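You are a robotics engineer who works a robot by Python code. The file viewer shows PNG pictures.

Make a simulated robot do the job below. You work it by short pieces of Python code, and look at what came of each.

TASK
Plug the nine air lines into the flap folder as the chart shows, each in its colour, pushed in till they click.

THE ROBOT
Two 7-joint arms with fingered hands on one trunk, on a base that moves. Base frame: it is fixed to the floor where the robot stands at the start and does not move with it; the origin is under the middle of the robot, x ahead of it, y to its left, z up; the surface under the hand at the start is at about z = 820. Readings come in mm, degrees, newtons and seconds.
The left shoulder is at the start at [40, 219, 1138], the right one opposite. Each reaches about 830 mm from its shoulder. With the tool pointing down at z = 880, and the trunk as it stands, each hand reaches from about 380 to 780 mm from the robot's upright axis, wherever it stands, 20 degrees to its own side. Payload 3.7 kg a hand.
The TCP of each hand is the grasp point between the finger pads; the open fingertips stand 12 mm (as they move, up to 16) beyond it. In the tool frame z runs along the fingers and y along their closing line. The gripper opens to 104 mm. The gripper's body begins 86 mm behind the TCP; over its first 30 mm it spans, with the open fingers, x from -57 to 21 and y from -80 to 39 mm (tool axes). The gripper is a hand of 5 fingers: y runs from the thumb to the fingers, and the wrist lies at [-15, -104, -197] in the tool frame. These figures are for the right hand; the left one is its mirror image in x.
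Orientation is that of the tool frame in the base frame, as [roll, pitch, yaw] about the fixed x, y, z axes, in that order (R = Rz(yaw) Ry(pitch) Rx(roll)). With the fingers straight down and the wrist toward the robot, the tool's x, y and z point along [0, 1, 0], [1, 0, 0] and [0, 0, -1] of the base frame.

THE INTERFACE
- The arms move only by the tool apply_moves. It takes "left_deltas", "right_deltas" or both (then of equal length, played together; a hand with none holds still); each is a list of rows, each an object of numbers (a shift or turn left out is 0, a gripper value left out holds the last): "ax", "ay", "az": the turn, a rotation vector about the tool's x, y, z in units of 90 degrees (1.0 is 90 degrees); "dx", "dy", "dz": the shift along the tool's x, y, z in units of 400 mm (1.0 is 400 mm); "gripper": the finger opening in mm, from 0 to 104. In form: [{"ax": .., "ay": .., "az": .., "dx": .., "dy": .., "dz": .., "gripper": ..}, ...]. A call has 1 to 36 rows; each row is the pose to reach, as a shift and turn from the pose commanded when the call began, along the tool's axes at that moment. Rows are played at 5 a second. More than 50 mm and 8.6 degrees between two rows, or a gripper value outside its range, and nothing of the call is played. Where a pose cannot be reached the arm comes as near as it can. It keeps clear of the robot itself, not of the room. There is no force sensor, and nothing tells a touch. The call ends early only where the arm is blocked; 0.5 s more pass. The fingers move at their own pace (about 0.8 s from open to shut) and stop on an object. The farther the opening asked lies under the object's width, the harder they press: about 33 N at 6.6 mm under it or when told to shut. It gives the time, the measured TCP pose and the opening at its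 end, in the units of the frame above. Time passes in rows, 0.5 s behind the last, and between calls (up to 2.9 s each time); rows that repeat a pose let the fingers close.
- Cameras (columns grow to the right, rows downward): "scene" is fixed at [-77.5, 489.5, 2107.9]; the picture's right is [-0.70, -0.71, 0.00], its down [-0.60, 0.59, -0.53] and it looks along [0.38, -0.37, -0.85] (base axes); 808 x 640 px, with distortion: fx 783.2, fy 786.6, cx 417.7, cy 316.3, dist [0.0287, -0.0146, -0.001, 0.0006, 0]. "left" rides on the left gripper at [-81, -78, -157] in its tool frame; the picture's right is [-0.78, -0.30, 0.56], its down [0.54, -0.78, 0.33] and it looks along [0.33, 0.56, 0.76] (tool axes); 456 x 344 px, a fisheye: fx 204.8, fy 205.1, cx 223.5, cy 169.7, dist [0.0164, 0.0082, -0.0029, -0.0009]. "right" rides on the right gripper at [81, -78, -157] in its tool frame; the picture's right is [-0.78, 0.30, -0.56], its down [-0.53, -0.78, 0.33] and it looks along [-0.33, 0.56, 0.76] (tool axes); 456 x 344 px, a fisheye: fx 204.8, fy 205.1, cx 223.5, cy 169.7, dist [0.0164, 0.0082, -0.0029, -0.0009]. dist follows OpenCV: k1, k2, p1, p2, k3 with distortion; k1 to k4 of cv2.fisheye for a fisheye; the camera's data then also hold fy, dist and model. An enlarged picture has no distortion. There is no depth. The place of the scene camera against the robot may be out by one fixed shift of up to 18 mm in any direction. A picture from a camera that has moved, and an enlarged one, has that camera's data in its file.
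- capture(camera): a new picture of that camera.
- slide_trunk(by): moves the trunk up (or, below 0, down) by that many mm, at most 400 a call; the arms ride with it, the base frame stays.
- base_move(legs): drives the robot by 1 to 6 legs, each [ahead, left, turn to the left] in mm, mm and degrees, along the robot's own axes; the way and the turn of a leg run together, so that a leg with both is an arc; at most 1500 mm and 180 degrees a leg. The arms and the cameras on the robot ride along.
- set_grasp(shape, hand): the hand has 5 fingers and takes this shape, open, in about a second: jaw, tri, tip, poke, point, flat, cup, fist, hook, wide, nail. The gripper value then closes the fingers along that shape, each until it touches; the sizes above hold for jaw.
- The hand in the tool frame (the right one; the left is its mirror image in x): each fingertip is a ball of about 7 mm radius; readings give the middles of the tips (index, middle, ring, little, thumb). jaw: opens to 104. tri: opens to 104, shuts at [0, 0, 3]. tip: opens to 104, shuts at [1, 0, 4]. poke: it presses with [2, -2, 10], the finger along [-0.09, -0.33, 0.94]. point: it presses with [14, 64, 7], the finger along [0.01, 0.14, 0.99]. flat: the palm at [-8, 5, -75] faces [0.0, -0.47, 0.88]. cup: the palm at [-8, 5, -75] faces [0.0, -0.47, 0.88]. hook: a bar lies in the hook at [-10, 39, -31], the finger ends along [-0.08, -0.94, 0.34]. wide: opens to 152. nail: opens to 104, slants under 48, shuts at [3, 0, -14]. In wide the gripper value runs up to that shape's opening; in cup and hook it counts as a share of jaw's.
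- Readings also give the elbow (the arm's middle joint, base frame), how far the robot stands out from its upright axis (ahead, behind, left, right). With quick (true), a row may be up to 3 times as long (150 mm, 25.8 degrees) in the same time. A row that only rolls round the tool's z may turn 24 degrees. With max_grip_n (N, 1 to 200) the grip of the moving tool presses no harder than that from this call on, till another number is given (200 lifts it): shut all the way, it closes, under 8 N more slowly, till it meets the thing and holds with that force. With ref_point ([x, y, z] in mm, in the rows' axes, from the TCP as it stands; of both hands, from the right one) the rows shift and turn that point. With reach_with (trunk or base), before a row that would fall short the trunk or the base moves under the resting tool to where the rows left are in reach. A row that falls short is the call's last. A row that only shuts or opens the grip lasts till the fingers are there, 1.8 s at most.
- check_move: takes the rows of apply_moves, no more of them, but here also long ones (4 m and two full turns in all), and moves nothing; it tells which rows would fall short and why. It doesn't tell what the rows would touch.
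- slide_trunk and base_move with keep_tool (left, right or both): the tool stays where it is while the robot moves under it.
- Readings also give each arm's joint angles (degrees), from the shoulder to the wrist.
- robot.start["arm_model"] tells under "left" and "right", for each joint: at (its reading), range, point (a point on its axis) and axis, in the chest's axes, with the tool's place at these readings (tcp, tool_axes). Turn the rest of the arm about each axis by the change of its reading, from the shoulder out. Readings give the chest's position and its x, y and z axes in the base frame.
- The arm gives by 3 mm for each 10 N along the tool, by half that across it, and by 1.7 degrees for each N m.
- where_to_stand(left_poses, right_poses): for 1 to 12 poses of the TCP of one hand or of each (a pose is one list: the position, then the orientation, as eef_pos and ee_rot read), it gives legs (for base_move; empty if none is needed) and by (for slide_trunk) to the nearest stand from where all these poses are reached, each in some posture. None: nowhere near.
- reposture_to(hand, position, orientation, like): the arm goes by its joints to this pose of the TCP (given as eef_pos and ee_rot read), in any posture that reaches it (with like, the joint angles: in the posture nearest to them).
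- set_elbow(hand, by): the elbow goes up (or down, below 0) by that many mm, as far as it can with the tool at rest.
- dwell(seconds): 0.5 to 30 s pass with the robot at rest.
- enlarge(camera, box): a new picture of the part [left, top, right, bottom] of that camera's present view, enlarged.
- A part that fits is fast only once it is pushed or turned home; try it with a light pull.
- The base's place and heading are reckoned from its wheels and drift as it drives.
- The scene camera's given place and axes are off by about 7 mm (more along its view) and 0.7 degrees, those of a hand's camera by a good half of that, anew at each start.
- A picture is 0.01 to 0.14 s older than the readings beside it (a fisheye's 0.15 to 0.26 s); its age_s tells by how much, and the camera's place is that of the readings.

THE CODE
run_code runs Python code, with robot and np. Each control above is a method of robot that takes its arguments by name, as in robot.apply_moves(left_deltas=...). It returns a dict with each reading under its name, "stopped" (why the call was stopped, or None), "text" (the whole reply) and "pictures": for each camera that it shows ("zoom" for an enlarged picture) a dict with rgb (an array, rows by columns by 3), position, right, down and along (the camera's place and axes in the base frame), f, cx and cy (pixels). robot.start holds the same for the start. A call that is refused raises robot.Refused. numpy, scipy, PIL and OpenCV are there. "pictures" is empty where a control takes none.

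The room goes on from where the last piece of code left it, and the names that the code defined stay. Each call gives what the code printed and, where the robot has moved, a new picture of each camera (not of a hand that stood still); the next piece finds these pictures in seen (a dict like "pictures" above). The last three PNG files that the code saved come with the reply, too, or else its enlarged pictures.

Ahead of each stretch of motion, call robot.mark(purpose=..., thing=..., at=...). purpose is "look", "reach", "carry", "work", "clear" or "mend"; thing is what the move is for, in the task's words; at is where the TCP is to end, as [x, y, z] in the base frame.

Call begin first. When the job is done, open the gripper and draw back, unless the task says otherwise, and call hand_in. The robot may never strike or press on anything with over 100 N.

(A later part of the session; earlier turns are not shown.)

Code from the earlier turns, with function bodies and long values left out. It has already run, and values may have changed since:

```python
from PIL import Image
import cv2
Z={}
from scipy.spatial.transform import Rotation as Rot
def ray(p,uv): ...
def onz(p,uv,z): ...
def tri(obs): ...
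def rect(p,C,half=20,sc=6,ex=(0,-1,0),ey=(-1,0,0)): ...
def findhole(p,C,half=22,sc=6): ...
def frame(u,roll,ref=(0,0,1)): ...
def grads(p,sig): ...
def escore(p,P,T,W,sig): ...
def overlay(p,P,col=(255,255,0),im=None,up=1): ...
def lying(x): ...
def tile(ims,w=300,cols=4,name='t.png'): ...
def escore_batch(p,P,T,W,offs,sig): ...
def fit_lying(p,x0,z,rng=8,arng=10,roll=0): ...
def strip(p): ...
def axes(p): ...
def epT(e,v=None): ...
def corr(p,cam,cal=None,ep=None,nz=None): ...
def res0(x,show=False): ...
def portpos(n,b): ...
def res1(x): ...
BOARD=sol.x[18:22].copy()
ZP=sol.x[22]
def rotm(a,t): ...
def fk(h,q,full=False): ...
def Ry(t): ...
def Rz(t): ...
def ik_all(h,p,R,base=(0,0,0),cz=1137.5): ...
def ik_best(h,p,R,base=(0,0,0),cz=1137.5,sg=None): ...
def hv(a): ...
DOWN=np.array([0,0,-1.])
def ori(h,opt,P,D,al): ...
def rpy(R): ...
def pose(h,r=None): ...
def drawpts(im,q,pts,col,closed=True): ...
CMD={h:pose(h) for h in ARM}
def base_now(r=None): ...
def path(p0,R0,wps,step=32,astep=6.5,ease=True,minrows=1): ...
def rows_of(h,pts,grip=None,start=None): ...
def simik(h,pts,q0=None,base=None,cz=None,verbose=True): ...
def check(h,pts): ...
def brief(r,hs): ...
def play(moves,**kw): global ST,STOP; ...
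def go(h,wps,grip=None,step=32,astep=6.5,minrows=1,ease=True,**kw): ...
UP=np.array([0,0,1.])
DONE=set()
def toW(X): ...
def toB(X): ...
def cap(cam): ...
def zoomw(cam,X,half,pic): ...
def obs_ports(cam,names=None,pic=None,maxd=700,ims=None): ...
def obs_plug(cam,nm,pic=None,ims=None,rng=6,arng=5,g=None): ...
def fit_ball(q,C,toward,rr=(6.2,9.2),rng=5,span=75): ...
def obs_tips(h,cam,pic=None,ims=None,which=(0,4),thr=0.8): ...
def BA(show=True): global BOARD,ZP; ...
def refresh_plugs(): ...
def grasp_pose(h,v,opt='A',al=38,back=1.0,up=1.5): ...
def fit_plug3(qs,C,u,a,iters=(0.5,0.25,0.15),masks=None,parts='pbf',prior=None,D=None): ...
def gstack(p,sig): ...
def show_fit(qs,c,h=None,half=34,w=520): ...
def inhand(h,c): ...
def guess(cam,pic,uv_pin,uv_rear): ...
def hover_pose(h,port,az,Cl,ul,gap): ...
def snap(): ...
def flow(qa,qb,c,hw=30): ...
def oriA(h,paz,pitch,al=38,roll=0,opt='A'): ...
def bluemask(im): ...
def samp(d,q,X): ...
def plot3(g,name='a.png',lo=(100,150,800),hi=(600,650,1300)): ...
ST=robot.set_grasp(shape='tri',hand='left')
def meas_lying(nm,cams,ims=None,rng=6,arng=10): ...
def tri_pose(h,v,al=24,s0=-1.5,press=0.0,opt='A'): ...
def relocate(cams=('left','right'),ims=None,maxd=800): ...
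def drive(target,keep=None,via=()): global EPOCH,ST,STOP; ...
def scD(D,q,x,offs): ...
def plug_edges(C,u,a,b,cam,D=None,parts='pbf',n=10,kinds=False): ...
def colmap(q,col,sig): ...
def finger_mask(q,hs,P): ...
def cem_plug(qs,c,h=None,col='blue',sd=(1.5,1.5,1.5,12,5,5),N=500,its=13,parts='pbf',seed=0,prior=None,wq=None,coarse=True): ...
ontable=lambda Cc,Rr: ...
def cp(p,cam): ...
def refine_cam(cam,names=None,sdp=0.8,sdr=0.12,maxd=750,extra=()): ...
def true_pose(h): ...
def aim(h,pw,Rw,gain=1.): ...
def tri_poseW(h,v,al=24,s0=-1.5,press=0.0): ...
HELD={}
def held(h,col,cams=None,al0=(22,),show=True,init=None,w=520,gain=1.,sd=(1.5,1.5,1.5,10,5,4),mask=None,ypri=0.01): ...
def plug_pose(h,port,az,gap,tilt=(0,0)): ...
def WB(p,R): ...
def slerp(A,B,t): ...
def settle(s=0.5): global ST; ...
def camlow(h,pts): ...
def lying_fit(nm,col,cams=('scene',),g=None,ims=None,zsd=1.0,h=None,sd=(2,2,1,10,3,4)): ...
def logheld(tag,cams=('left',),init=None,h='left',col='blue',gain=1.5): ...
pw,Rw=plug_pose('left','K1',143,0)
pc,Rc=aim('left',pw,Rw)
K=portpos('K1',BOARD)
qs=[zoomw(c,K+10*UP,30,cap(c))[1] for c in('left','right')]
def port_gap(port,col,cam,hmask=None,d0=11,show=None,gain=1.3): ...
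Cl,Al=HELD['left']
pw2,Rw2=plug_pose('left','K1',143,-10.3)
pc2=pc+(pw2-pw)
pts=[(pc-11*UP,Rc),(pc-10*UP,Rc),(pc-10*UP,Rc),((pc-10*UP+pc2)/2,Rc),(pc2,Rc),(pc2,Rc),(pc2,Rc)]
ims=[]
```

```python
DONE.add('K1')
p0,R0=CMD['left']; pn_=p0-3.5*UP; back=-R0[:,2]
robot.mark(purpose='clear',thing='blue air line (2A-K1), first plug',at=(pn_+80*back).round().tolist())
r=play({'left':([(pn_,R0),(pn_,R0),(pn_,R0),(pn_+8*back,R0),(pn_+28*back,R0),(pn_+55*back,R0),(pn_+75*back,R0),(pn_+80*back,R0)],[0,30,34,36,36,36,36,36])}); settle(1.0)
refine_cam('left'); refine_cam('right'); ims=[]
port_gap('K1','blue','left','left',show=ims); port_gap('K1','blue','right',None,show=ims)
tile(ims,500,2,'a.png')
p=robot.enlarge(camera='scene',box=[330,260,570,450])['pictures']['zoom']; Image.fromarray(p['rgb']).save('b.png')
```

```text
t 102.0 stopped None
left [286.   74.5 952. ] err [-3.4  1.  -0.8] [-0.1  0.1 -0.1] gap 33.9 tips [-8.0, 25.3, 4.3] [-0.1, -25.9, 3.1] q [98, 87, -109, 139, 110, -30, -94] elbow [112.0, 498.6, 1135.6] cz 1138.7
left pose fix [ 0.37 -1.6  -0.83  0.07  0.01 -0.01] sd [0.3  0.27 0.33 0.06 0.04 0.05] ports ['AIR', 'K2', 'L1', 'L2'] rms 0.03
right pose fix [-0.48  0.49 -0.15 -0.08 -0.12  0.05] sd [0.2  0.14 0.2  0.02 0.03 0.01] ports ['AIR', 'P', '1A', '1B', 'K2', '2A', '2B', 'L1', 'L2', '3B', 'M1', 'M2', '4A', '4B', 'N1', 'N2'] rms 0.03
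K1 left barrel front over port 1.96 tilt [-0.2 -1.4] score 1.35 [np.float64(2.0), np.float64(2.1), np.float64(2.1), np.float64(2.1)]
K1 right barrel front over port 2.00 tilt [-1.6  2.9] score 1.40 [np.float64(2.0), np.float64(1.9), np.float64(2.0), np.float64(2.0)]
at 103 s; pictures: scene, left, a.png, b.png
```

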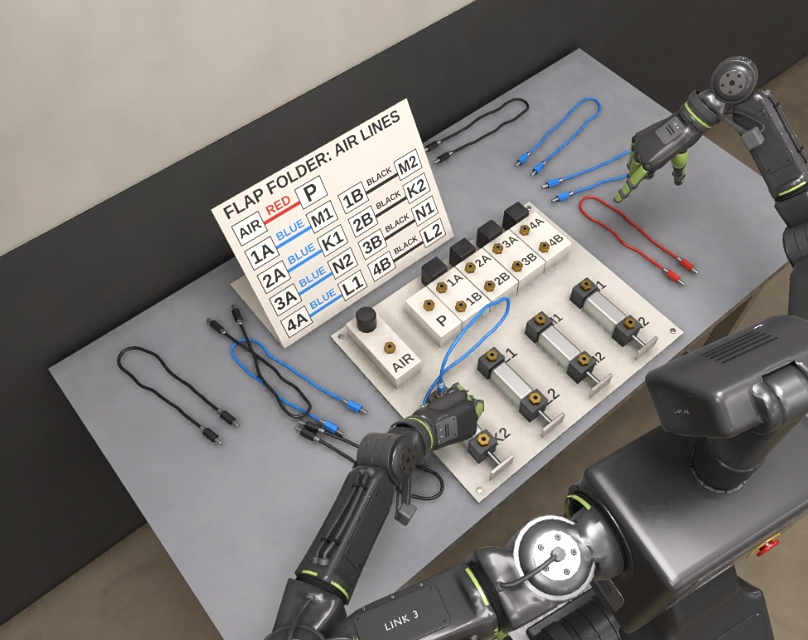

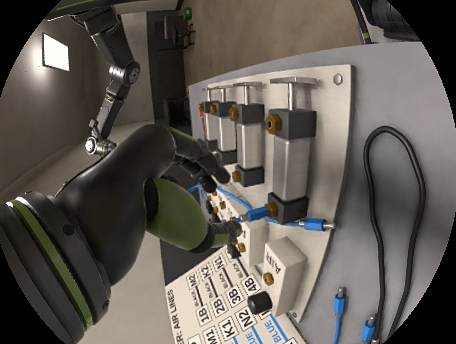

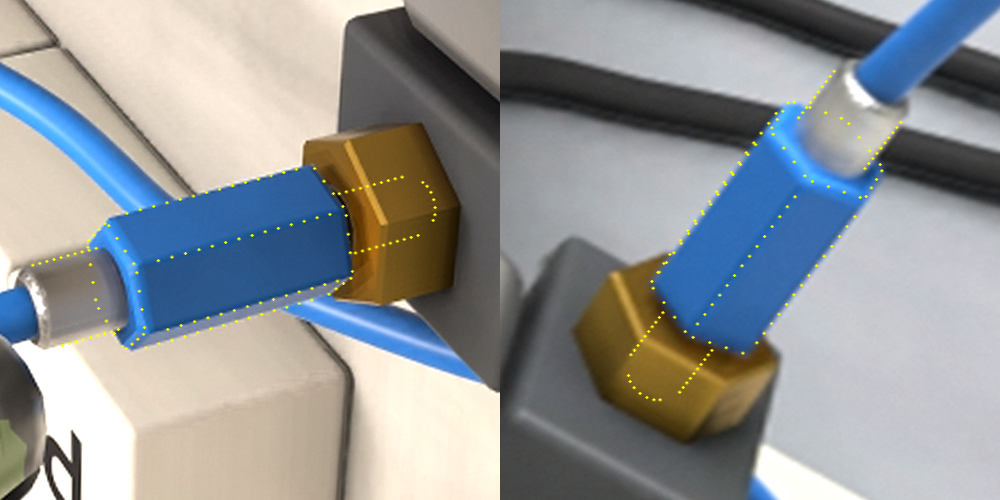

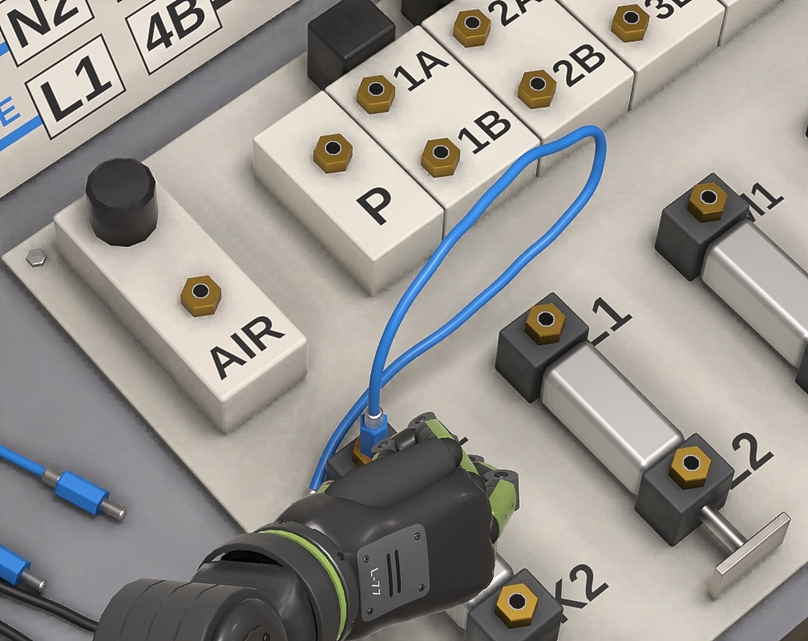

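```python
picl=cap('left'); pics=cap('scene'); picr=cap('right')
ims=[]
# board height from its corner screws / corners
for nm,g in(('FL',(163,108,832)),('BR',(538,-432,832))):
    for c,pic in(('scene',pics),('left',picl),('right',picr)):
        p,q=zoomw(c,np.array(g,float),40,pic)
        if q is not None: Z[nm+c]=q; im=q['rgb'].copy(); cv2.putText(im,nm+c,(5,20),0,0.7,(255,255,0),2); ims.append(im)
tile(ims,456,3,'a.png')
qa=cp(robot.enlarge(camera='left',box=[285,195,345,255])['pictures']['zoom'],'left'); Image.fromarray(qa['rgb']).save('b.png')
```

```text
at 103 s; pictures: a.png, b.png
```

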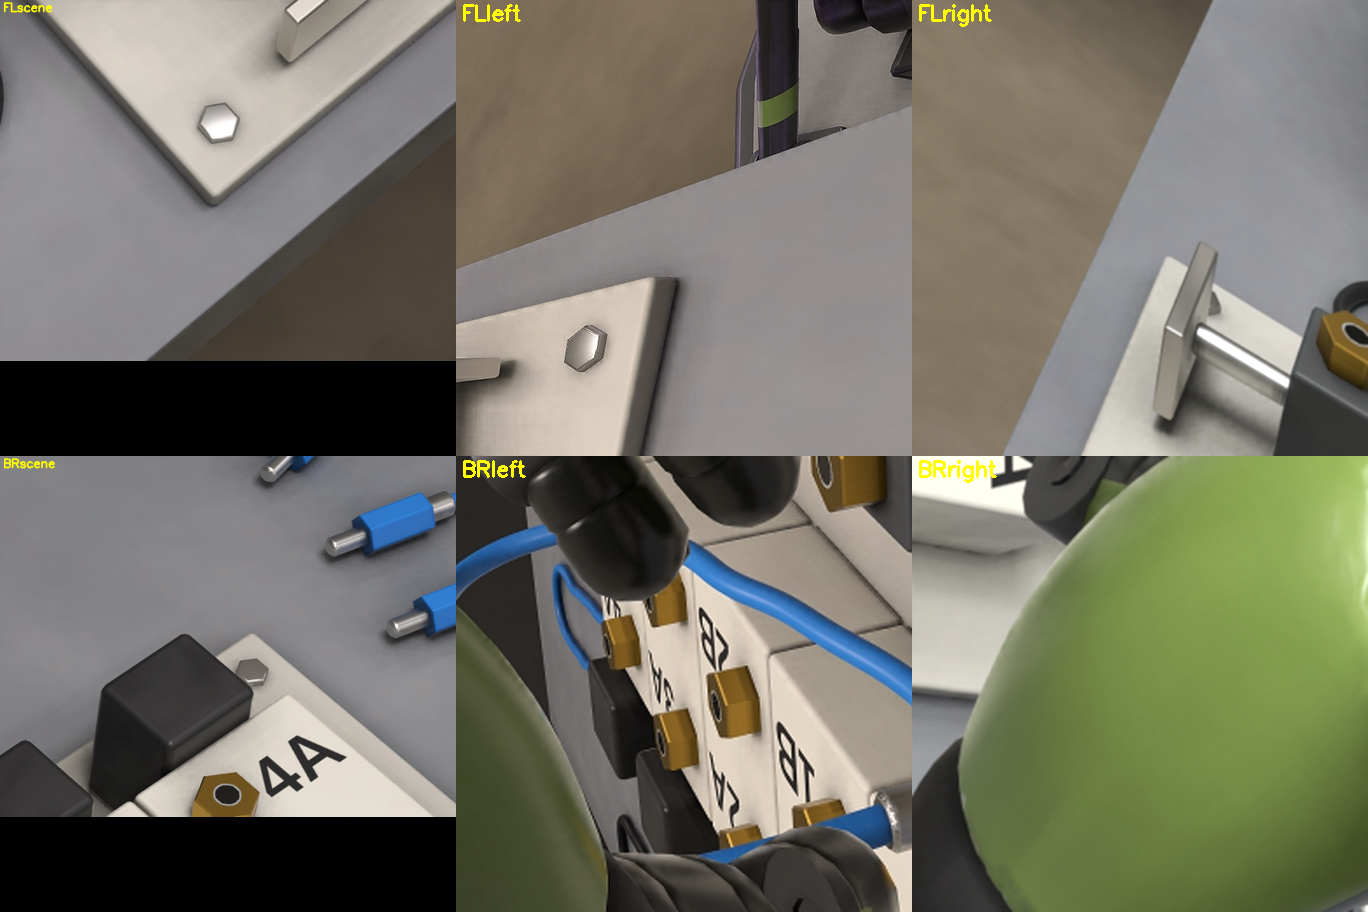

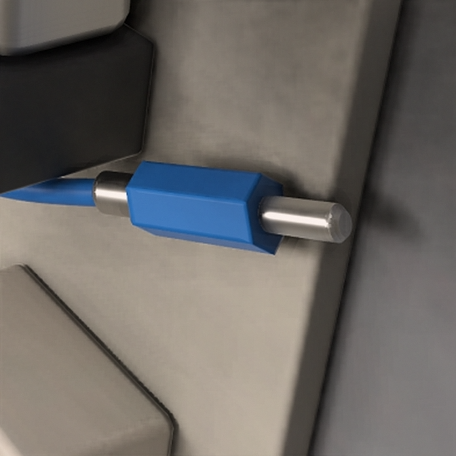

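```python
k=808/456
X,res=tri([(Z['FLscene'],(213*k,196*k)),(Z['FLleft'],(197,277)),(Z['FLright'],(256,257))]); print(X,res); ZB=X[2]
def toBoard(X): return Rz(-np.radians(BOARD[3]))@(np.array(X)-BOARD[:3])
print(toBoard(X))
def fit_click(q,uv_tip,uv_rear,col,zs,h=None,pri=None,sd=(3,3,3,10,5,5)):
    """start guesses from the pin tip and the ferrule's end in one picture, tip at the heights zs"""
    res=[]
    for z in zs:
        A=onz(q,uv_tip,z); d=ray(q,uv_rear); b=(A-q['position'])@d; disc=50**2-(np.linalg.norm(A-q['position'])**2-b*b)
        for sg in(1,-1):
            B=q['position']+d*(b+sg*np.sqrt(max(disc,0))); u=(A-B)/np.linalg.norm(A-B)
            for ro in(0,20,40): res.append(cem_plug([q],(A-27*u,)+frame(u,np.radians(ro),d),h,col,seed=len(res),sd=sd,prior=pri))
    res.sort(key=lambda r:-r[1])
    for c,s,_ in res[:4]: print('%.3f'%s,c[0].round(1),'az %.1f pitch %.1f'%(np.degrees(np.arctan2(c[1][1],c[1][0])),np.degrees(np.arcsin(c[1][2]))),'corner',c[2].round(2),'tip',(c[0]+27*c[1]).round(1))
    return res[0][0]
c=fit_click(qa,(341,222),(97,192),'blue',[ZB+4,ZB+12]); tile(show_fit([qa],c,None,w=600),600,1)
```

```text
[164.32274108 113.37960344 830.66652059] [0.1 0.4 0.3]
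[-344.12854731  211.33636717  -53.44297014]
1.293 [343.1  79.1 841.1] az 107.9 pitch -18.7 corner [0.95 0.32 0.05] tip [335.3 103.4 832.5]
1.293 [343.1  79.1 841.2] az 107.9 pitch -18.6 corner [0.95 0.32 0.05] tip [335.2 103.5 832.6]
1.293 [343.1  79.1 841.2] az 107.9 pitch -18.5 corner [0.95 0.32 0.04] tip [335.2 103.5 832.6]
1.289 [342.6  79.7 841.7] az 108.0 pitch -18.1 corner [0.95 0.32 0.04] tip [334.7 104.1 833.3]
at 103 s; pictures: t.png
```

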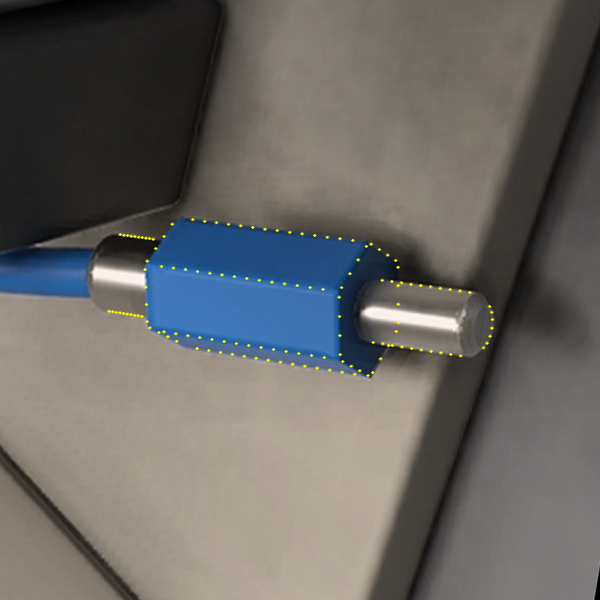

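```python
def tri_at(h,C,u,al,s0=-2.,bias=-1.,opt='A',roll=0.,floor=None):
    """world pose for three tips round a plug (centre C, axis u): al = angle in the hand, s0 = shift along the plug, bias = tips' mean height over the axis"""
    u=u/np.linalg.norm(u); D=DOWN-(DOWN@u)*u; D/=np.linalg.norm(D)
    R=Rot.from_rotvec(u*np.radians(roll)).as_matrix()@ori(h,opt,u,D,al); sx=1 if h=='right' else -1
    tips=np.array([[8.5*sx,13,4.3],[-8.7*sx,13,2.9],[0,-13,2.8]]); mid=np.array([.25,.25,.5])@tips
    p=C+s0*u-bias*D-R@mid
    T=p+tips@R.T; low=T[:,2]-[7,7,8.2]
    if floor is not None: print('tip bottoms over the floor',(low-floor).round(1),'v',(-(T-C)@D).round(1),'s',((T-C)@u).round(1))
    return p,R
ca=c
p1,R1=tri_at('left',ca[0],ca[1],-13,2.0,0.5,floor=ZB)
C2=ca[0]+48*hv(100)-7*UP; p2,R2=tri_at('left',C2,hv(104)-0.25*UP,24,-2,-1,floor=ZP-7)
for b in[(-100,0,-15),(-50,-20,-15),(-20,-30,-15),(-50,-60,-15),(-50,-60,-25),(-20,-60,-5),(-60,-100,-5),(-60,-100,-15)]:
    print(b,[int(ik_best('left',p_,R_,b,sg=-1)[0]) for p_,R_ in((p1,R1),(p2,R2))],[int(ik_best('left',portpos('2A',BOARD)+20*UP,oriA('left',a,90,43,0),b,sg=-1)[0]) for a in(90,100,110,120,130,140)])
```

```text
tip bottoms over the floor [-2.1  8.1  2.4] v [-2.5  2.7  0.9] s [10.1 -6.4  2.1]
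tip bottoms over the floor [4.5 2.9 3.3] v [ 1.5 -4.2 -0.6] s [  6.3 -10.   -2.1]
(-100, 0, -15) [40, 27] [-99, -99, 21, 37, 42, 45]
(-50, -20, -15) [34, 28] [16, 30, 41, 46, 50, 52]
(-20, -30, -15) [27, 31] [25, 36, 46, 50, 52, 46]
(-50, -60, -15) [35, 28] [19, 30, 41, 48, 54, 49]
(-50, -60, -25) [28, 28] [26, 36, 45, 49, 46, 39]
(-20, -60, -5) [36, 28] [16, 29, 36, 41, 44, 46]
(-60, -100, -5) [31, 25] [-99, 20, 33, 41, 46, 49]
(-60, -100, -15) [32, 24] [17, 28, 39, 46, 52, 48]
at 103 s; pictures: none, as the robot has not moved
```

```python
p1,R1=tri_at('left',ca[0],ca[1],-13,0.0,1.3,floor=ZB); pc,Rc=aim('left',p1,R1)
robot.mark(purpose='reach',thing='blue air line (2A-K1), second plug',at=pc.round().tolist())
pts=path(*CMD['left'],[(pc-45*Rc[:,2],Rc),(pc-22*Rc[:,2],Rc)],step=22); simik('left',pts)
r=play({'left':(pts,32)}); settle(); refine_cam('left')
q=zoomw('left',ca[0],36,cap('left'))[1]; qs=[q]; c,s,_=cem_plug(qs,ca,'left','blue',sd=(1,1,1,5,3,3),prior=lambda Cc,Rr:0.02*((Cc[:,2]-ca[0][2])/0.7)**2); print(s,c[0].round(1),c[1].round(3))
tile(show_fit(qs,c,'left'),500,1)
```

```text
tip bottoms over the floor [-0.7  9.5  3.8] v [-1.7  3.5  1.7] s [ 8.1 -8.4  0.1]
left 9 rows; margins [9, 15, 21, 27, 30, 30, 31, 32, 32] maxjump 11 q [  80.   63.  -94.   99.  132.  -70. -135.] elbow [ 223.  425. 1107.]
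t 105.1 stopped None
left [341.4  91.2 865.1] err [-1.1 -0.9 -0.1] [ 0.2 -0.1  0. ] gap 30.6 tips [-8.1, 22.8, 4.4] [0.0, -23.9, 1.9] q [93, 62, -111, 100, 138, -66, -139] elbow [227.6, 420.8, 1134.7] cz 1134.4
left pose fix [-0.05 -2.27  0.12 -0.05  0.05  0.03] sd [0.49 0.24 0.41 0.11 0.05 0.09] ports ['AIR', 'K2'] rms 0.03
1.327293078431305 [340.8  77.8 841. ] [-0.32   0.884 -0.34 ]
at 106 s; pictures: scene, left, t.png
```

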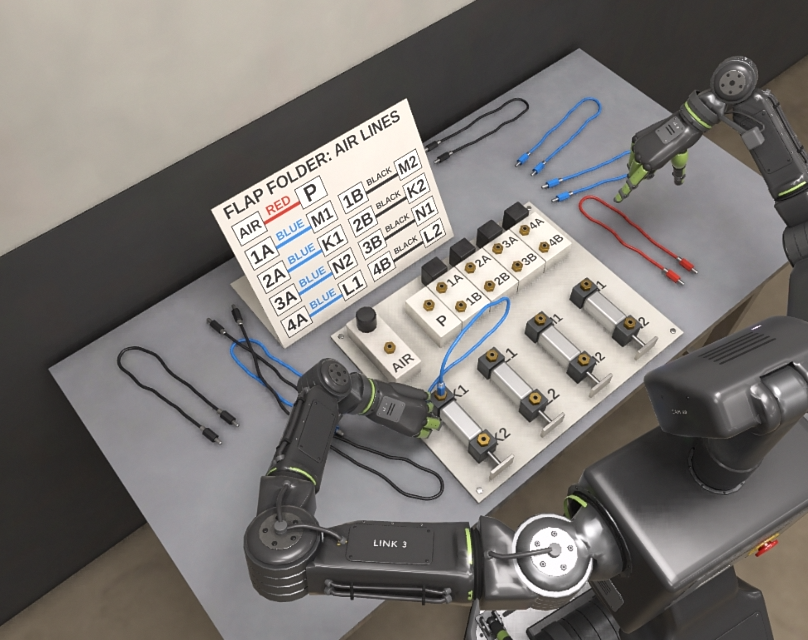

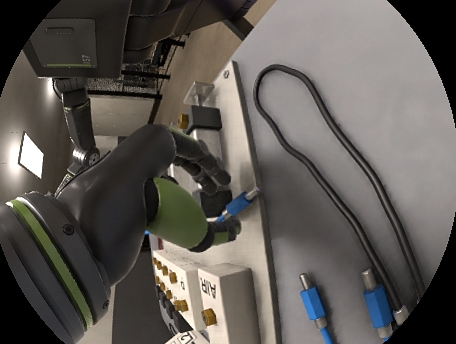

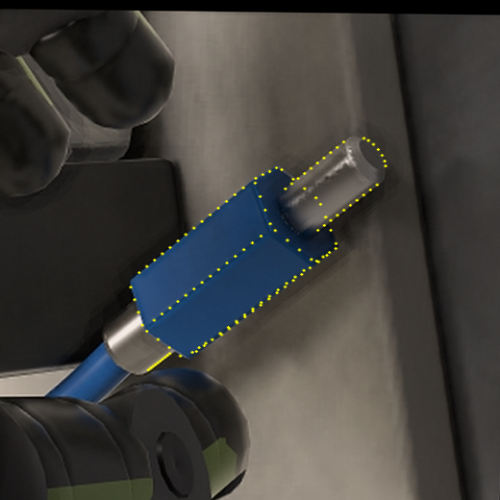

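```python
ca=c; p1,R1=tri_at('left',ca[0],ca[1],-13,0.0,1.3,floor=ZB); pc,Rc=aim('left',p1,R1); z=Rc[:,2]
r=play({'left':([(pc-14*z,Rc),(pc-6*z,Rc),(pc,Rc),(pc,Rc),(pc,Rc),(pc,Rc)],[30,28,27,24,20,0])},max_grip_n=10)
robot.mark(purpose='work',thing='blue air line (2A-K1), second plug: draw it clear of K1',at=(pc+50*hv(98)).round().tolist())
d=hv(98); pts=[(pc+t*d+dz*UP,Rc) for t,dz in((5,1),(15,1.5),(28,0),(41,-4),(50,-7),(50,-7.5),(50,-7.5))]
r=play({'left':(pts,[0,0,0,0,0,0,32])})
C2=ca[0]+50*d-8*UP; p2,R2=tri_at('left',C2,hv(106)-0.25*UP,24,-2,-1); p2,R2=aim('left',p2,R2)
robot.mark(purpose='reach',thing='blue air line (2A-K1), second plug',at=p2.round().tolist())
p0,R0=CMD['left']; r=go('left',[(p0+12*UP,slerp(R0,R2,0.3)),(p2+22*UP,R2)],32,step=12); settle(); refine_cam('left')
q=zoomw('left',C2,40,cap('left'))[1]; qs=[q]
res=[cem_plug(qs,(C2,)+frame(hv(106)-0.25*UP,np.radians(ro)),'left','blue',sd=(3,3,2,10,5,5),prior=lambda Cc,Rr:0.02*((Cc[:,2]+13*Rr[:,2,0]-ZP)/1.)**2) for ro in(0,20,40)]
res.sort(key=lambda r:-r[1]); c,s,_=res[0]; print(s,c[0].round(1),c[1].round(3))
tile(show_fit(qs,c,'left'),500,1)
```

```text
tip bottoms over the floor [-1.   9.5  3.7] v [-1.7  3.5  1.7] s [ 8.1 -8.4  0.1]
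t 107.8 stopped None
left [343.4  81.  845.6] err [ 1.2 -1.1  1.1] [-0.4  0.1 -0.5] gap 17.5 tips [-8.1, 14.8, 3.0] [-0.9, -10.0, 0.1] q [91, 60, -112, 99, 140, -61, -142] elbow [231.9, 412.0, 1130.5] cz 1132.0
t 110.6 stopped None
left [334.6 130.8 836.6] err [-0.6 -0.8 -0.4] [-0.   0.  -0.3] gap 30.9 tips [-8.8, 22.9, 4.0] [0.2, -24.0, 3.1] q [89, 68, -112, 100, 138, -66, -146] elbow [203.1, 445.7, 1126.0] cz 1132.0
t 112.9 stopped None
left [333.5 123.5 859.4] err [-2.4 -1.2  1.4] [-0.  -0.1 -0.2] gap 30.9 tips [-8.8, 22.9, 4.0] [0.2, -24.0, 3.1] q [101, 41, -122, 89, 132, -87, -110] elbow [286.0, 329.4, 1170.3] cz 1132.8
left pose fix [-0.84 -1.12 -0.85  0.09 -0.05 -0.04] sd [0.41 0.3  0.35 0.07 0.07 0.05] ports ['AIR', 'L2', 'M2'] rms 0.03
1.3685482557296489 [333.  113.8 833.1] [-0.324  0.902 -0.286]
at 113 s; pictures: scene, left, t.png
```

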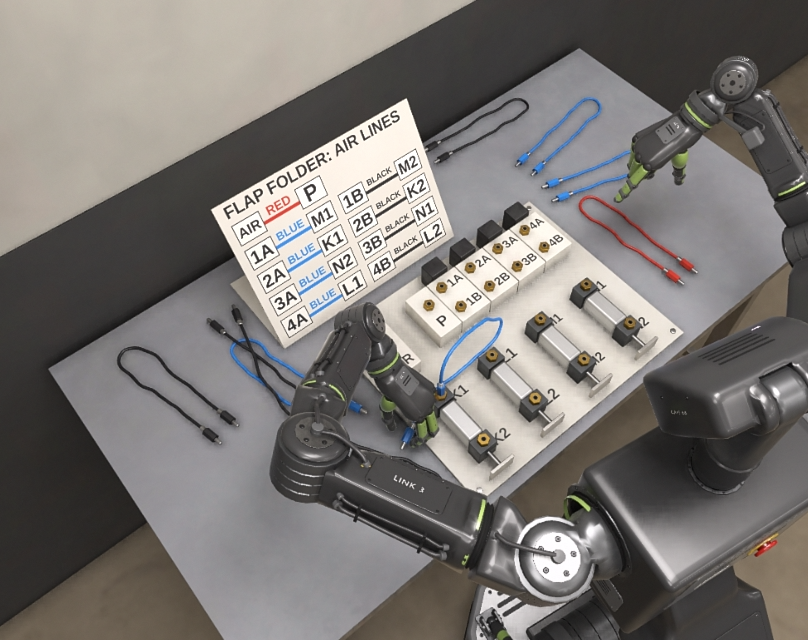

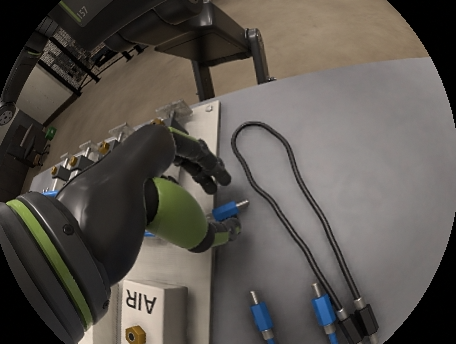

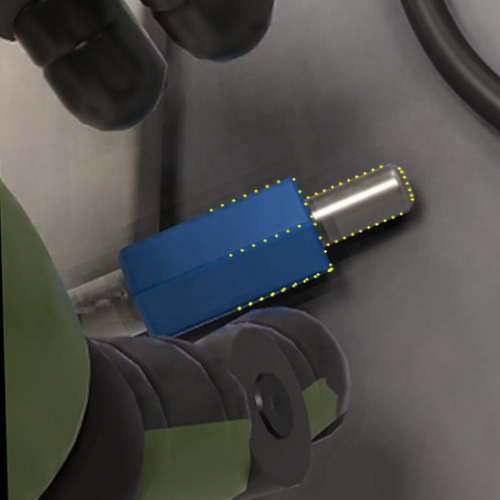

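```python
ca=c; p1,R1=tri_at('left',ca[0],ca[1],22,0.5,2.0,roll=8,floor=ZP-7); pc,Rc=aim('left',p1,R1); z=UP
r=play({'left':([(pc+14*z,Rc),(pc+6*z,Rc),(pc,Rc),(pc,Rc),(pc,Rc)],[29,27,25,20,0])},max_grip_n=8)
robot.mark(purpose='work',thing='blue air line (2A-K1), second plug: draw it clear of the board',at=(pc+28*hv(92)).round().tolist())
d=hv(92); pts=[(pc+t*d+dz*UP,Rc) for t,dz in((6,0),(16,-0.5),(26,-1.5),(29,-2),(29,-2),(29,-2))]
r=play({'left':(pts,[0,0,0,0,0,26])}); settle(); refine_cam('left')
C2=ca[0]+20*d; q=zoomw('left',C2,40,cap('left'))[1]; qs=[q]
res=[cem_plug(qs,(C2,)+frame(hv(106)-0.25*UP,np.radians(ro)),'left','blue',sd=(4,3,2,10,5,5),prior=lambda Cc,Rr:0.02*((Cc[:,2]+13*Rr[:,2,0]-ZP)/1.)**2) for ro in(0,20,40)]
res.sort(key=lambda r:-r[1]); c,s,_=res[0]; print(s,c[0].round(1),c[1].round(3))
tile(show_fit(qs,c,'left'),500,1)
```

```text
tip bottoms over the floor [6.7 6.6 2.8] v [6.  0.9 0.6] s [ 8.8 -7.6  0.4]
Traceback (most recent call last):
  File "code75", line 3, in <module>
    r=play({'left':([(pc+14*z,Rc),(pc+6*z,Rc),(pc,Rc),(pc,Rc),(pc,Rc)],[29,27,25,20,0])},max_grip_n=8)
  File "code15", line 58, in play
    r=robot.apply_moves(**{h+'_deltas':rows_of(h,v[0][i:i+per],v[1][i:i+per]) for h,v in mv.items()},**kw)
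Refused: row 1 steps farther than a row can; nothing moved
at 113 s; pictures: scene
```

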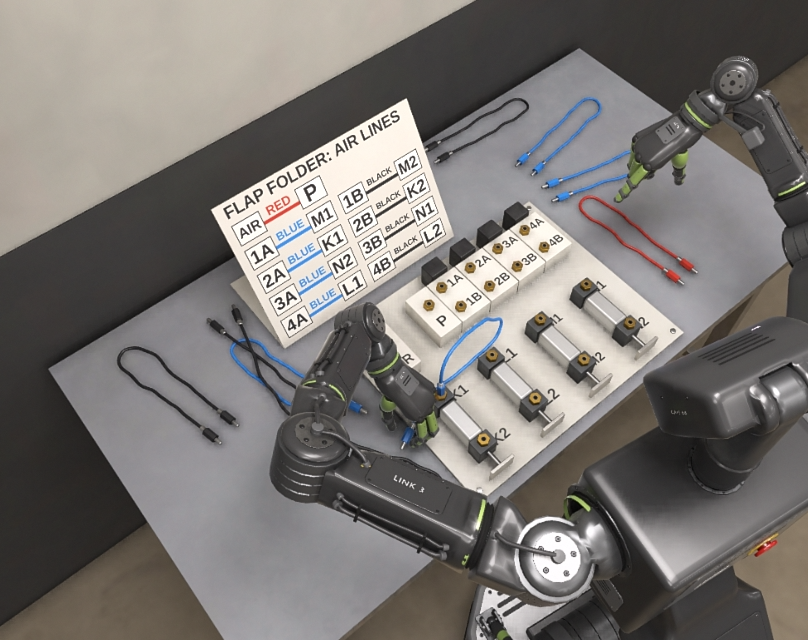

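```python
def descend(pc,Rc,h,zs,d=UP):
    p0,R0=CMD[h]; n=max(len([z for z in zs if z>0]),1)
    return [(pc+z*d,slerp(R0,Rc,min((i+1)/n,1))) for i,z in enumerate(zs)]
robot.mark(purpose='reach',thing='blue air line (2A-K1), second plug',at=pc.round().tolist())
r=play({'left':(descend(pc,Rc,'left',(16,9,4,0,0,0)),[29,27,26,24,20,0])},max_grip_n=8)
robot.mark(purpose='work',thing='blue air line (2A-K1), second plug: draw it clear of the board',at=(pc+28*hv(92)).round().tolist())
d=hv(92); pts=[(pc+t*d+dz*UP,Rc) for t,dz in((6,0),(16,-0.5),(26,-1.5),(29,-2),(29,-2),(29,-2))]
r=play({'left':(pts,[0,0,0,0,0,26])}); settle(); refine_cam('left')
C2=ca[0]+20*d; q=zoomw('left',C2,40,cap('left'))[1]; qs=[q]
res=[cem_plug(qs,(C2,)+frame(hv(106)-0.25*UP,np.radians(ro)),'left','blue',sd=(4,3,2,10,5,5),prior=lambda Cc,Rr:0.02*((Cc[:,2]+13*Rr[:,2,0]-ZP)/1.)**2) for ro in(0,20,40)]
res.sort(key=lambda r:-r[1]); c,s,_=res[0]; print(s,c[0].round(1),c[1].round(3))
tile(show_fit(qs,c,'left'),500,1)
```

```text
t 115.7 stopped None
left [334.7 113.9 840.1] err [-2.1 -2.2  2.3] [-0.3 -0.  -0.4] gap 16.8 tips [-7.8, 14.1, 2.5] [-0.6, -9.7, 1.7] q [94, 41, -118, 81, 137, -89, -118] elbow [289.5, 324.1, 1141.0] cz 1132.9
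t 118.1 stopped None
left [334.9 144.  836.4] err [-0.9 -1.1  0.6] [-0.1 -0.  -0.3] gap 26.2 tips [-8.7, 20.4, 4.1] [0.1, -19.3, 2.7] q [93, 45, -119, 82, 135, -89, -120] elbow [280.3, 343.4, 1141.6] cz 1138.4
left pose fix [ 0.25 -0.08 -0.24  0.03 -0.03  0.04] sd [0.65 0.74 0.6  0.1  0.11 0.09] ports ['L2'] rms 0.01
0.9777012226863031 [335.  115.5 834.3] [-0.395  0.846 -0.359]
at 119 s; pictures: scene, left, t.png
```

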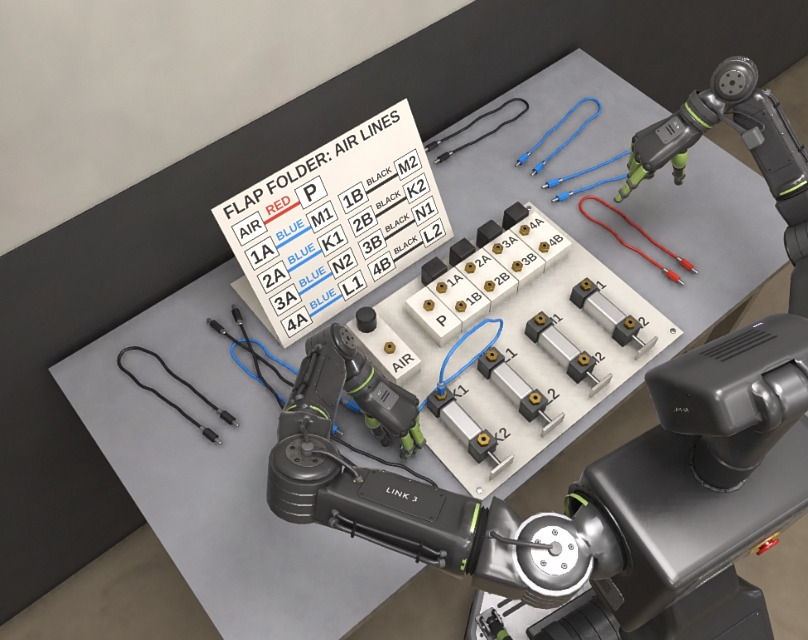

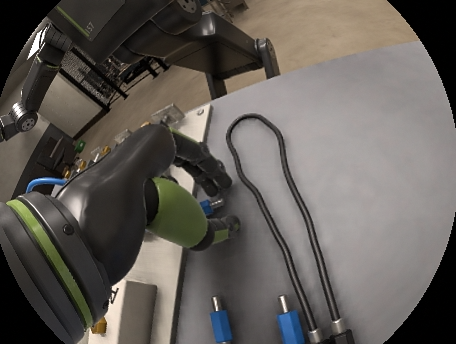

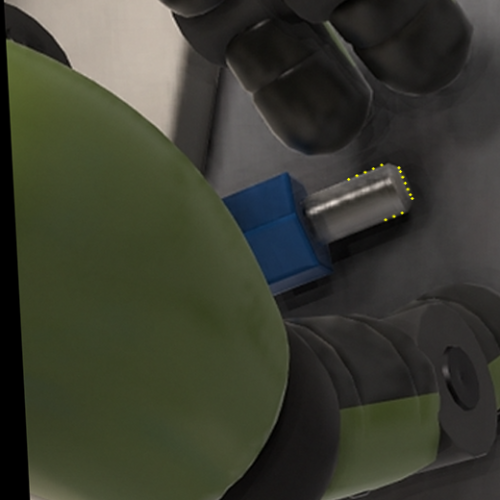

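```python
Ca=np.array([334.2,114.5,833.3]); u88=hv(88)*np.cos(np.radians(17))-UP*np.sin(np.radians(17))
p1,R1=tri_at('left',Ca,u88,24,0.0,-1.0,floor=ZP-7); pc,Rc=aim('left',p1,R1); p0,R0=CMD['left']
robot.mark(purpose='reach',thing='blue air line (2A-K1), second plug',at=pc.round().tolist())
pts=path(p0,R0,[(p0+[0,-3,14],slerp(R0,Rc,0.3)),(pc+20*UP,Rc)],step=10,astep=6); simik('left',pts)
r=play({'left':(pts,34)}); settle(); refine_cam('left')
q=zoomw('left',Ca,40,cap('left'))[1]; qs=[q]
res=[cem_plug(qs,(Ca,)+frame(hv(110)-0.3*UP,np.radians(ro)),'left','blue',sd=(2,2,2,10,5,5),prior=lambda Cc,Rr:0.02*((Cc[:,2]+13*Rr[:,2,0]-ZP)/1.)**2) for ro in(0,20,40)]
res.sort(key=lambda r:-r[1]); c,s,_=res[0]; print(s,c[0].round(1),c[1].round(3))
tile(show_fit(qs,c,'left'),500,1)
```

```text
tip bottoms over the floor [2.7 2.  2. ] v [ 1.5 -4.2 -0.6] s [ 8.3 -8.  -0.1]
left 7 rows; margins [25, 24, 25, 24, 24, 23, 23] maxjump 4 q [  97.   37. -117.   87.  126.  -92. -122.] elbow [ 297.  305. 1160.]
t 120.5 stopped None
left [335.2 114.2 856.6] err [-0.1 -0.1  1.5] [ 0.1  0.2 -0.2] gap 31.8 tips [-8.2, 24.2, 3.8] [0.2, -25.3, 3.0] q [99, 37, -120, 88, 127, -92, -122] elbow [295.8, 302.4, 1164.4] cz 1134.4
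left no ports
1.2170803936594645 [331.7 114.5 832.4] [-0.283  0.932 -0.226]
at 121 s; pictures: scene, left, t.png
```

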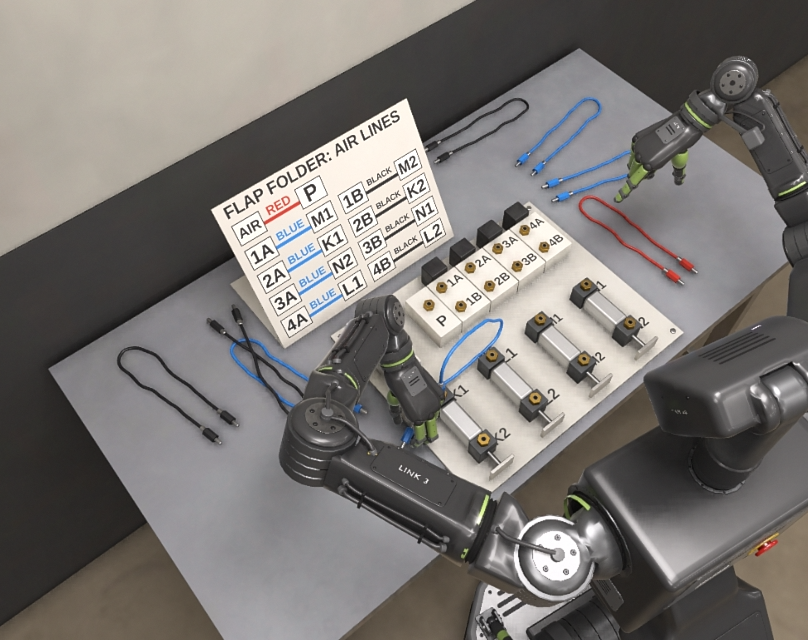

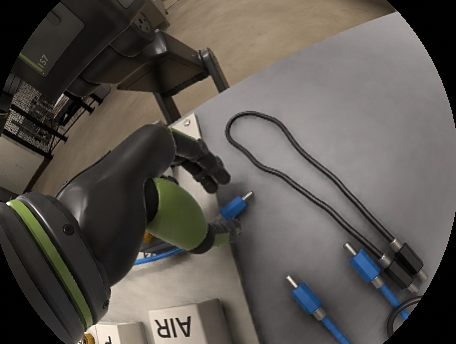

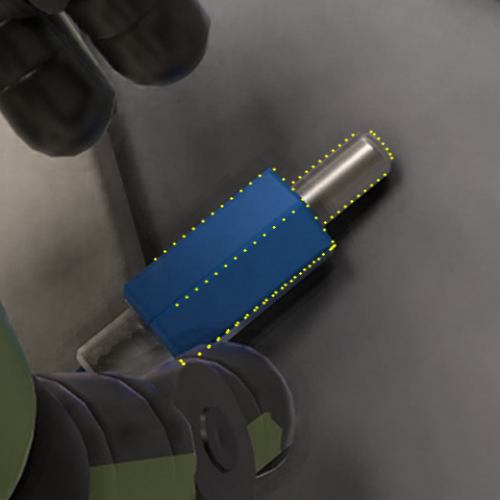

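```python
Ca=c[0]; u88=hv(89)*np.cos(np.radians(15))-UP*np.sin(np.radians(15))
p1,R1=tri_at('left',Ca,u88,23,-0.3,-1.6,floor=ZP-7); pc,Rc=aim('left',p1,R1)
r=play({'left':(descend(pc,Rc,'left',(14,7,2,0,0,0,0)),[33,32,31,30,26,20,0])},max_grip_n=18)
robot.mark(purpose='carry',thing='blue air line (2A-K1), second plug',at=(portpos('2A',BOARD)+15*UP).round().tolist())
r=play({'left':([(pc+z*UP+[0,z*0.1,0],Rc) for z in(0,0,3,10,24,38,45,45)],0)},max_grip_n=200)
LOG=[]; logheld('lift 45'); tile(LOG,500,1)
```

```text
tip bottoms over the floor [1.5 0.5 0.6] v [ 0.7 -4.7 -1.2] s [ 8.  -8.4 -0.4]
t 123.3 stopped None
left [331.5 115.7 836. ] err [-1.   3.1  3.3] [-0.2  0.2 -0.1] gap 17.2 tips [-7.4, 15.1, 2.9] [-1.8, -9.2, 1.0] q [96, 36, -120, 88, 126, -89, -122] elbow [298.5, 299.5, 1155.1] cz 1132.9
t 125.6 stopped None
left [332.3 118.3 877.4] err [-0.2  1.2 -0.3] [-0.3  0.1 -0.1] gap 9.3 tips [-8.2, 9.9, 3.1] [-3.1, -7.6, 1.9] q [101, 38, -119, 90, 128, -93, -120] elbow [292.5, 310.7, 1174.4] cz 1134.9
left pose fix [ 0.59  0.04  0.01  0.   -0.03  0.07] sd [0.57 0.75 0.6  0.09 0.12 0.1 ] ports ['1B'] rms 0.01
score 1.060 centre [1.6 2.3 2. ] alpha 45.3 beta 13.5 roll 31 ym 1.3 tipW [323.3 138.7 859.2] uW [-0.221  0.773 -0.594]
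score 1.057 centre [1.6 2.2 1.8] alpha 44.7 beta 13.3 roll 31 ym 1.3 tipW [323.5 138.9 859.5] uW [-0.216  0.78  -0.588]
score 1.054 centre [1.9 2.8 2.7] alpha 43.6 beta 12.6 roll 32 ym 1.3 tipW [323.3 139.1 858.9] uW [-0.205  0.793 -0.574]
lift 45 9.3 [[-8.2, 9.9, 3.1], [10.8, 11.3, 2.7]] [-3.1, -7.6, 1.9]
at 127 s; pictures: scene, left, t.png
```

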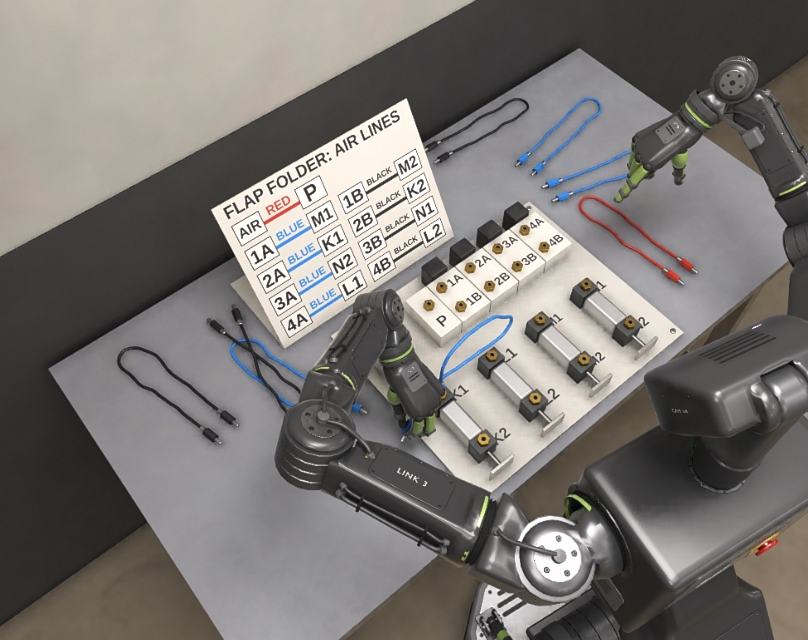

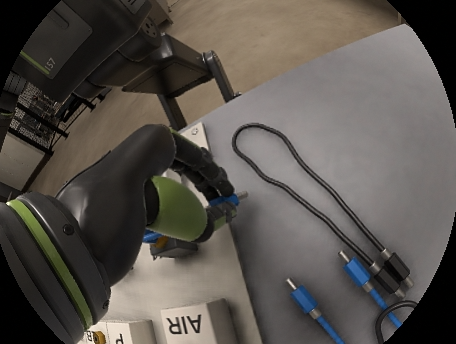

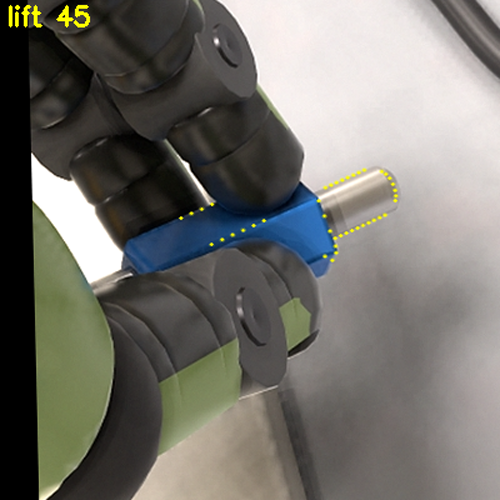

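```python
HELD['left']=(HELD['left'][0],Rot.from_rotvec(np.cross(HELD['left'][1][:,0],[0,-1,0])*np.radians(6)).as_matrix()@HELD['left'][1])
ph,Rh=WB(*plug_pose('left','2A',118,11)); pc,Rc=CMD['left']
pts=path(pc,Rc,[([385,110,940],slerp(Rc,Rh,0.3)),([450,10,975],slerp(Rc,Rh,0.65)),([478,-140,965],slerp(Rc,Rh,0.95)),(ph+15*UP,Rh),(ph,Rh)],step=30,astep=6.5)
_,ms,_=simik('left',pts); check('left',pts)
```

```text
left 17 rows; margins [22, 23, 23, 25, 25, 24, 25, 24, 24, 23, 23, 27, 27, 28, 29, 29, 29] maxjump 6 q [  85.   10.  -89.   44.  135.  -67. -141.] elbow [ 310.  159. 1107.]
every row is in reach
left fingertips at the last pose, as now bent (base frame): [[474.0, -197.0, 915.0], [476.0, -210.0, 926.0], [469.0, -172.0, 988.0], [471.0, -176.0, 1000.0], [492.0, -194.0, 922.0]]
at 127 s; pictures: scene
```

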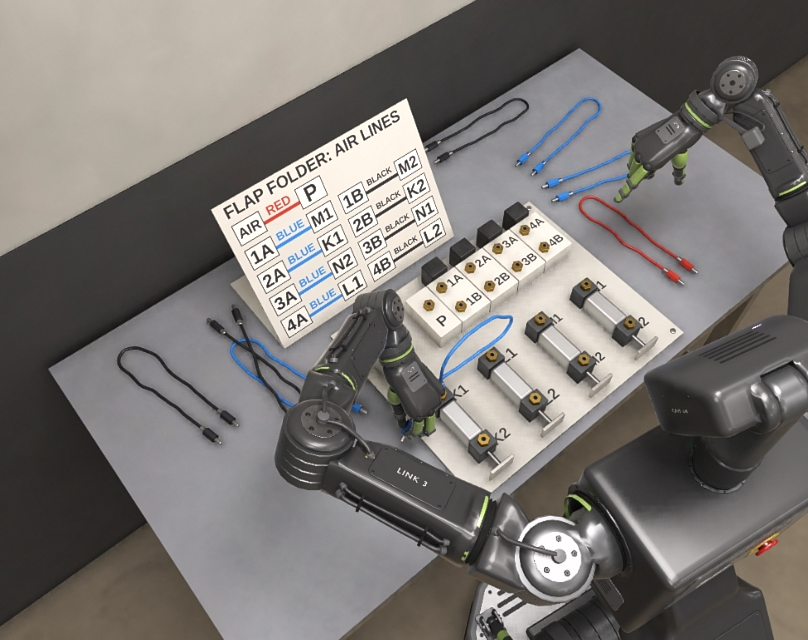

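```python
r=play({'left':(pts+[pts[-1]],0)})
refine_cam('left'); refine_cam('right'); print(ST['left_fingertips'],ST['left_finger_gap'])
c1,qs,ims1=held('left','blue',('left',),init=HELD['left'],show=False,gain=1.4,sd=(1.5,1.5,1.5,10,8,6))
c,qs,ims=held('left','blue',('left','right'),init=HELD['left'],show=False,gain=1.3); print(portpos('2A',BOARD))
tile(ims,600,2)
```

```text
t 130.9 stopped None
left [ 482.6 -197.2  922.3] err [-2.2 -0.6 -0.4] [ 0.1  0.  -0.2] gap 0.0 tips [-9.9, 2.3, 2.7] [-1.1, 1.3, -0.4] q [87, 12, -93, 47, 138, -66, -141] elbow [312.2, 167.9, 1112.2] cz 1132.0
left pose fix [ 1.16 -0.9  -0.44  0.    0.03 -0.03] sd [0.12 0.15 0.27 0.06 0.04 0.03] ports ['P', '1A', '1B', '2A', '2B', '3B', 'M1', 'M2'] rms 0.04
right pose fix [-0.77  0.39 -0.84 -0.05 -0.02  0.08] sd [0.21 0.14 0.21 0.02 0.03 0.01] ports ['AIR', 'P', '1B', 'K2', '2A', '2B', 'L2', '3B', 'M1', 'M2', '4A', '4B', 'N1', 'N2'] rms 0.04
[[-9.9, 2.3, 2.7], [9.2, 0.9, 2.2], [26.0, -5.0, -65.7], [37.3, -6.3, -71.4], [-1.1, 1.3, -0.4]] 0.0
score 0.671 centre [-0.3  2.   3.9] alpha 28.5 beta 1.7 roll 52 ym 1.2 tipW [ 480.1 -191.5  893.4] uW [-0.006  0.307 -0.952]
score 0.604 centre [-1.5  1.7  1.1] alpha 40.0 beta -2.5 roll 53 ym 1.2 tipW [ 483.  -193.   893.8] uW [ 0.134  0.149 -0.98 ]
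score 0.601 centre [-1.4  1.9  2. ] alpha 33.1 beta 1.9 roll 9 ym 1.2 tipW [ 480.1 -191.5  893.4] uW [ 0.019  0.233 -0.972]
score 0.639 centre [-1.9  3.3  1.5] alpha 20.2 beta -18.2 roll 53 ym 1.2 tipW [ 485.1 -183.3  897.6] uW [ 0.261  0.526 -0.809]
score 0.589 centre [-3.4  2.6 -0.2] alpha -1.5 beta -25.1 roll 34 ym 1.2 tipW [ 484.6 -173.7  904.8] uW [ 0.246  0.794 -0.556]
score 0.554 centre [-3.8  1.3 -3.3] alpha 33.6 beta -13.3 roll 49 ym 1.2 tipW [ 485.1 -184.2  897.1] uW [ 0.266  0.308 -0.913]
[ 481.90864384 -199.41929107  884.10949073]
at 138 s; pictures: scene, left, t.png
```

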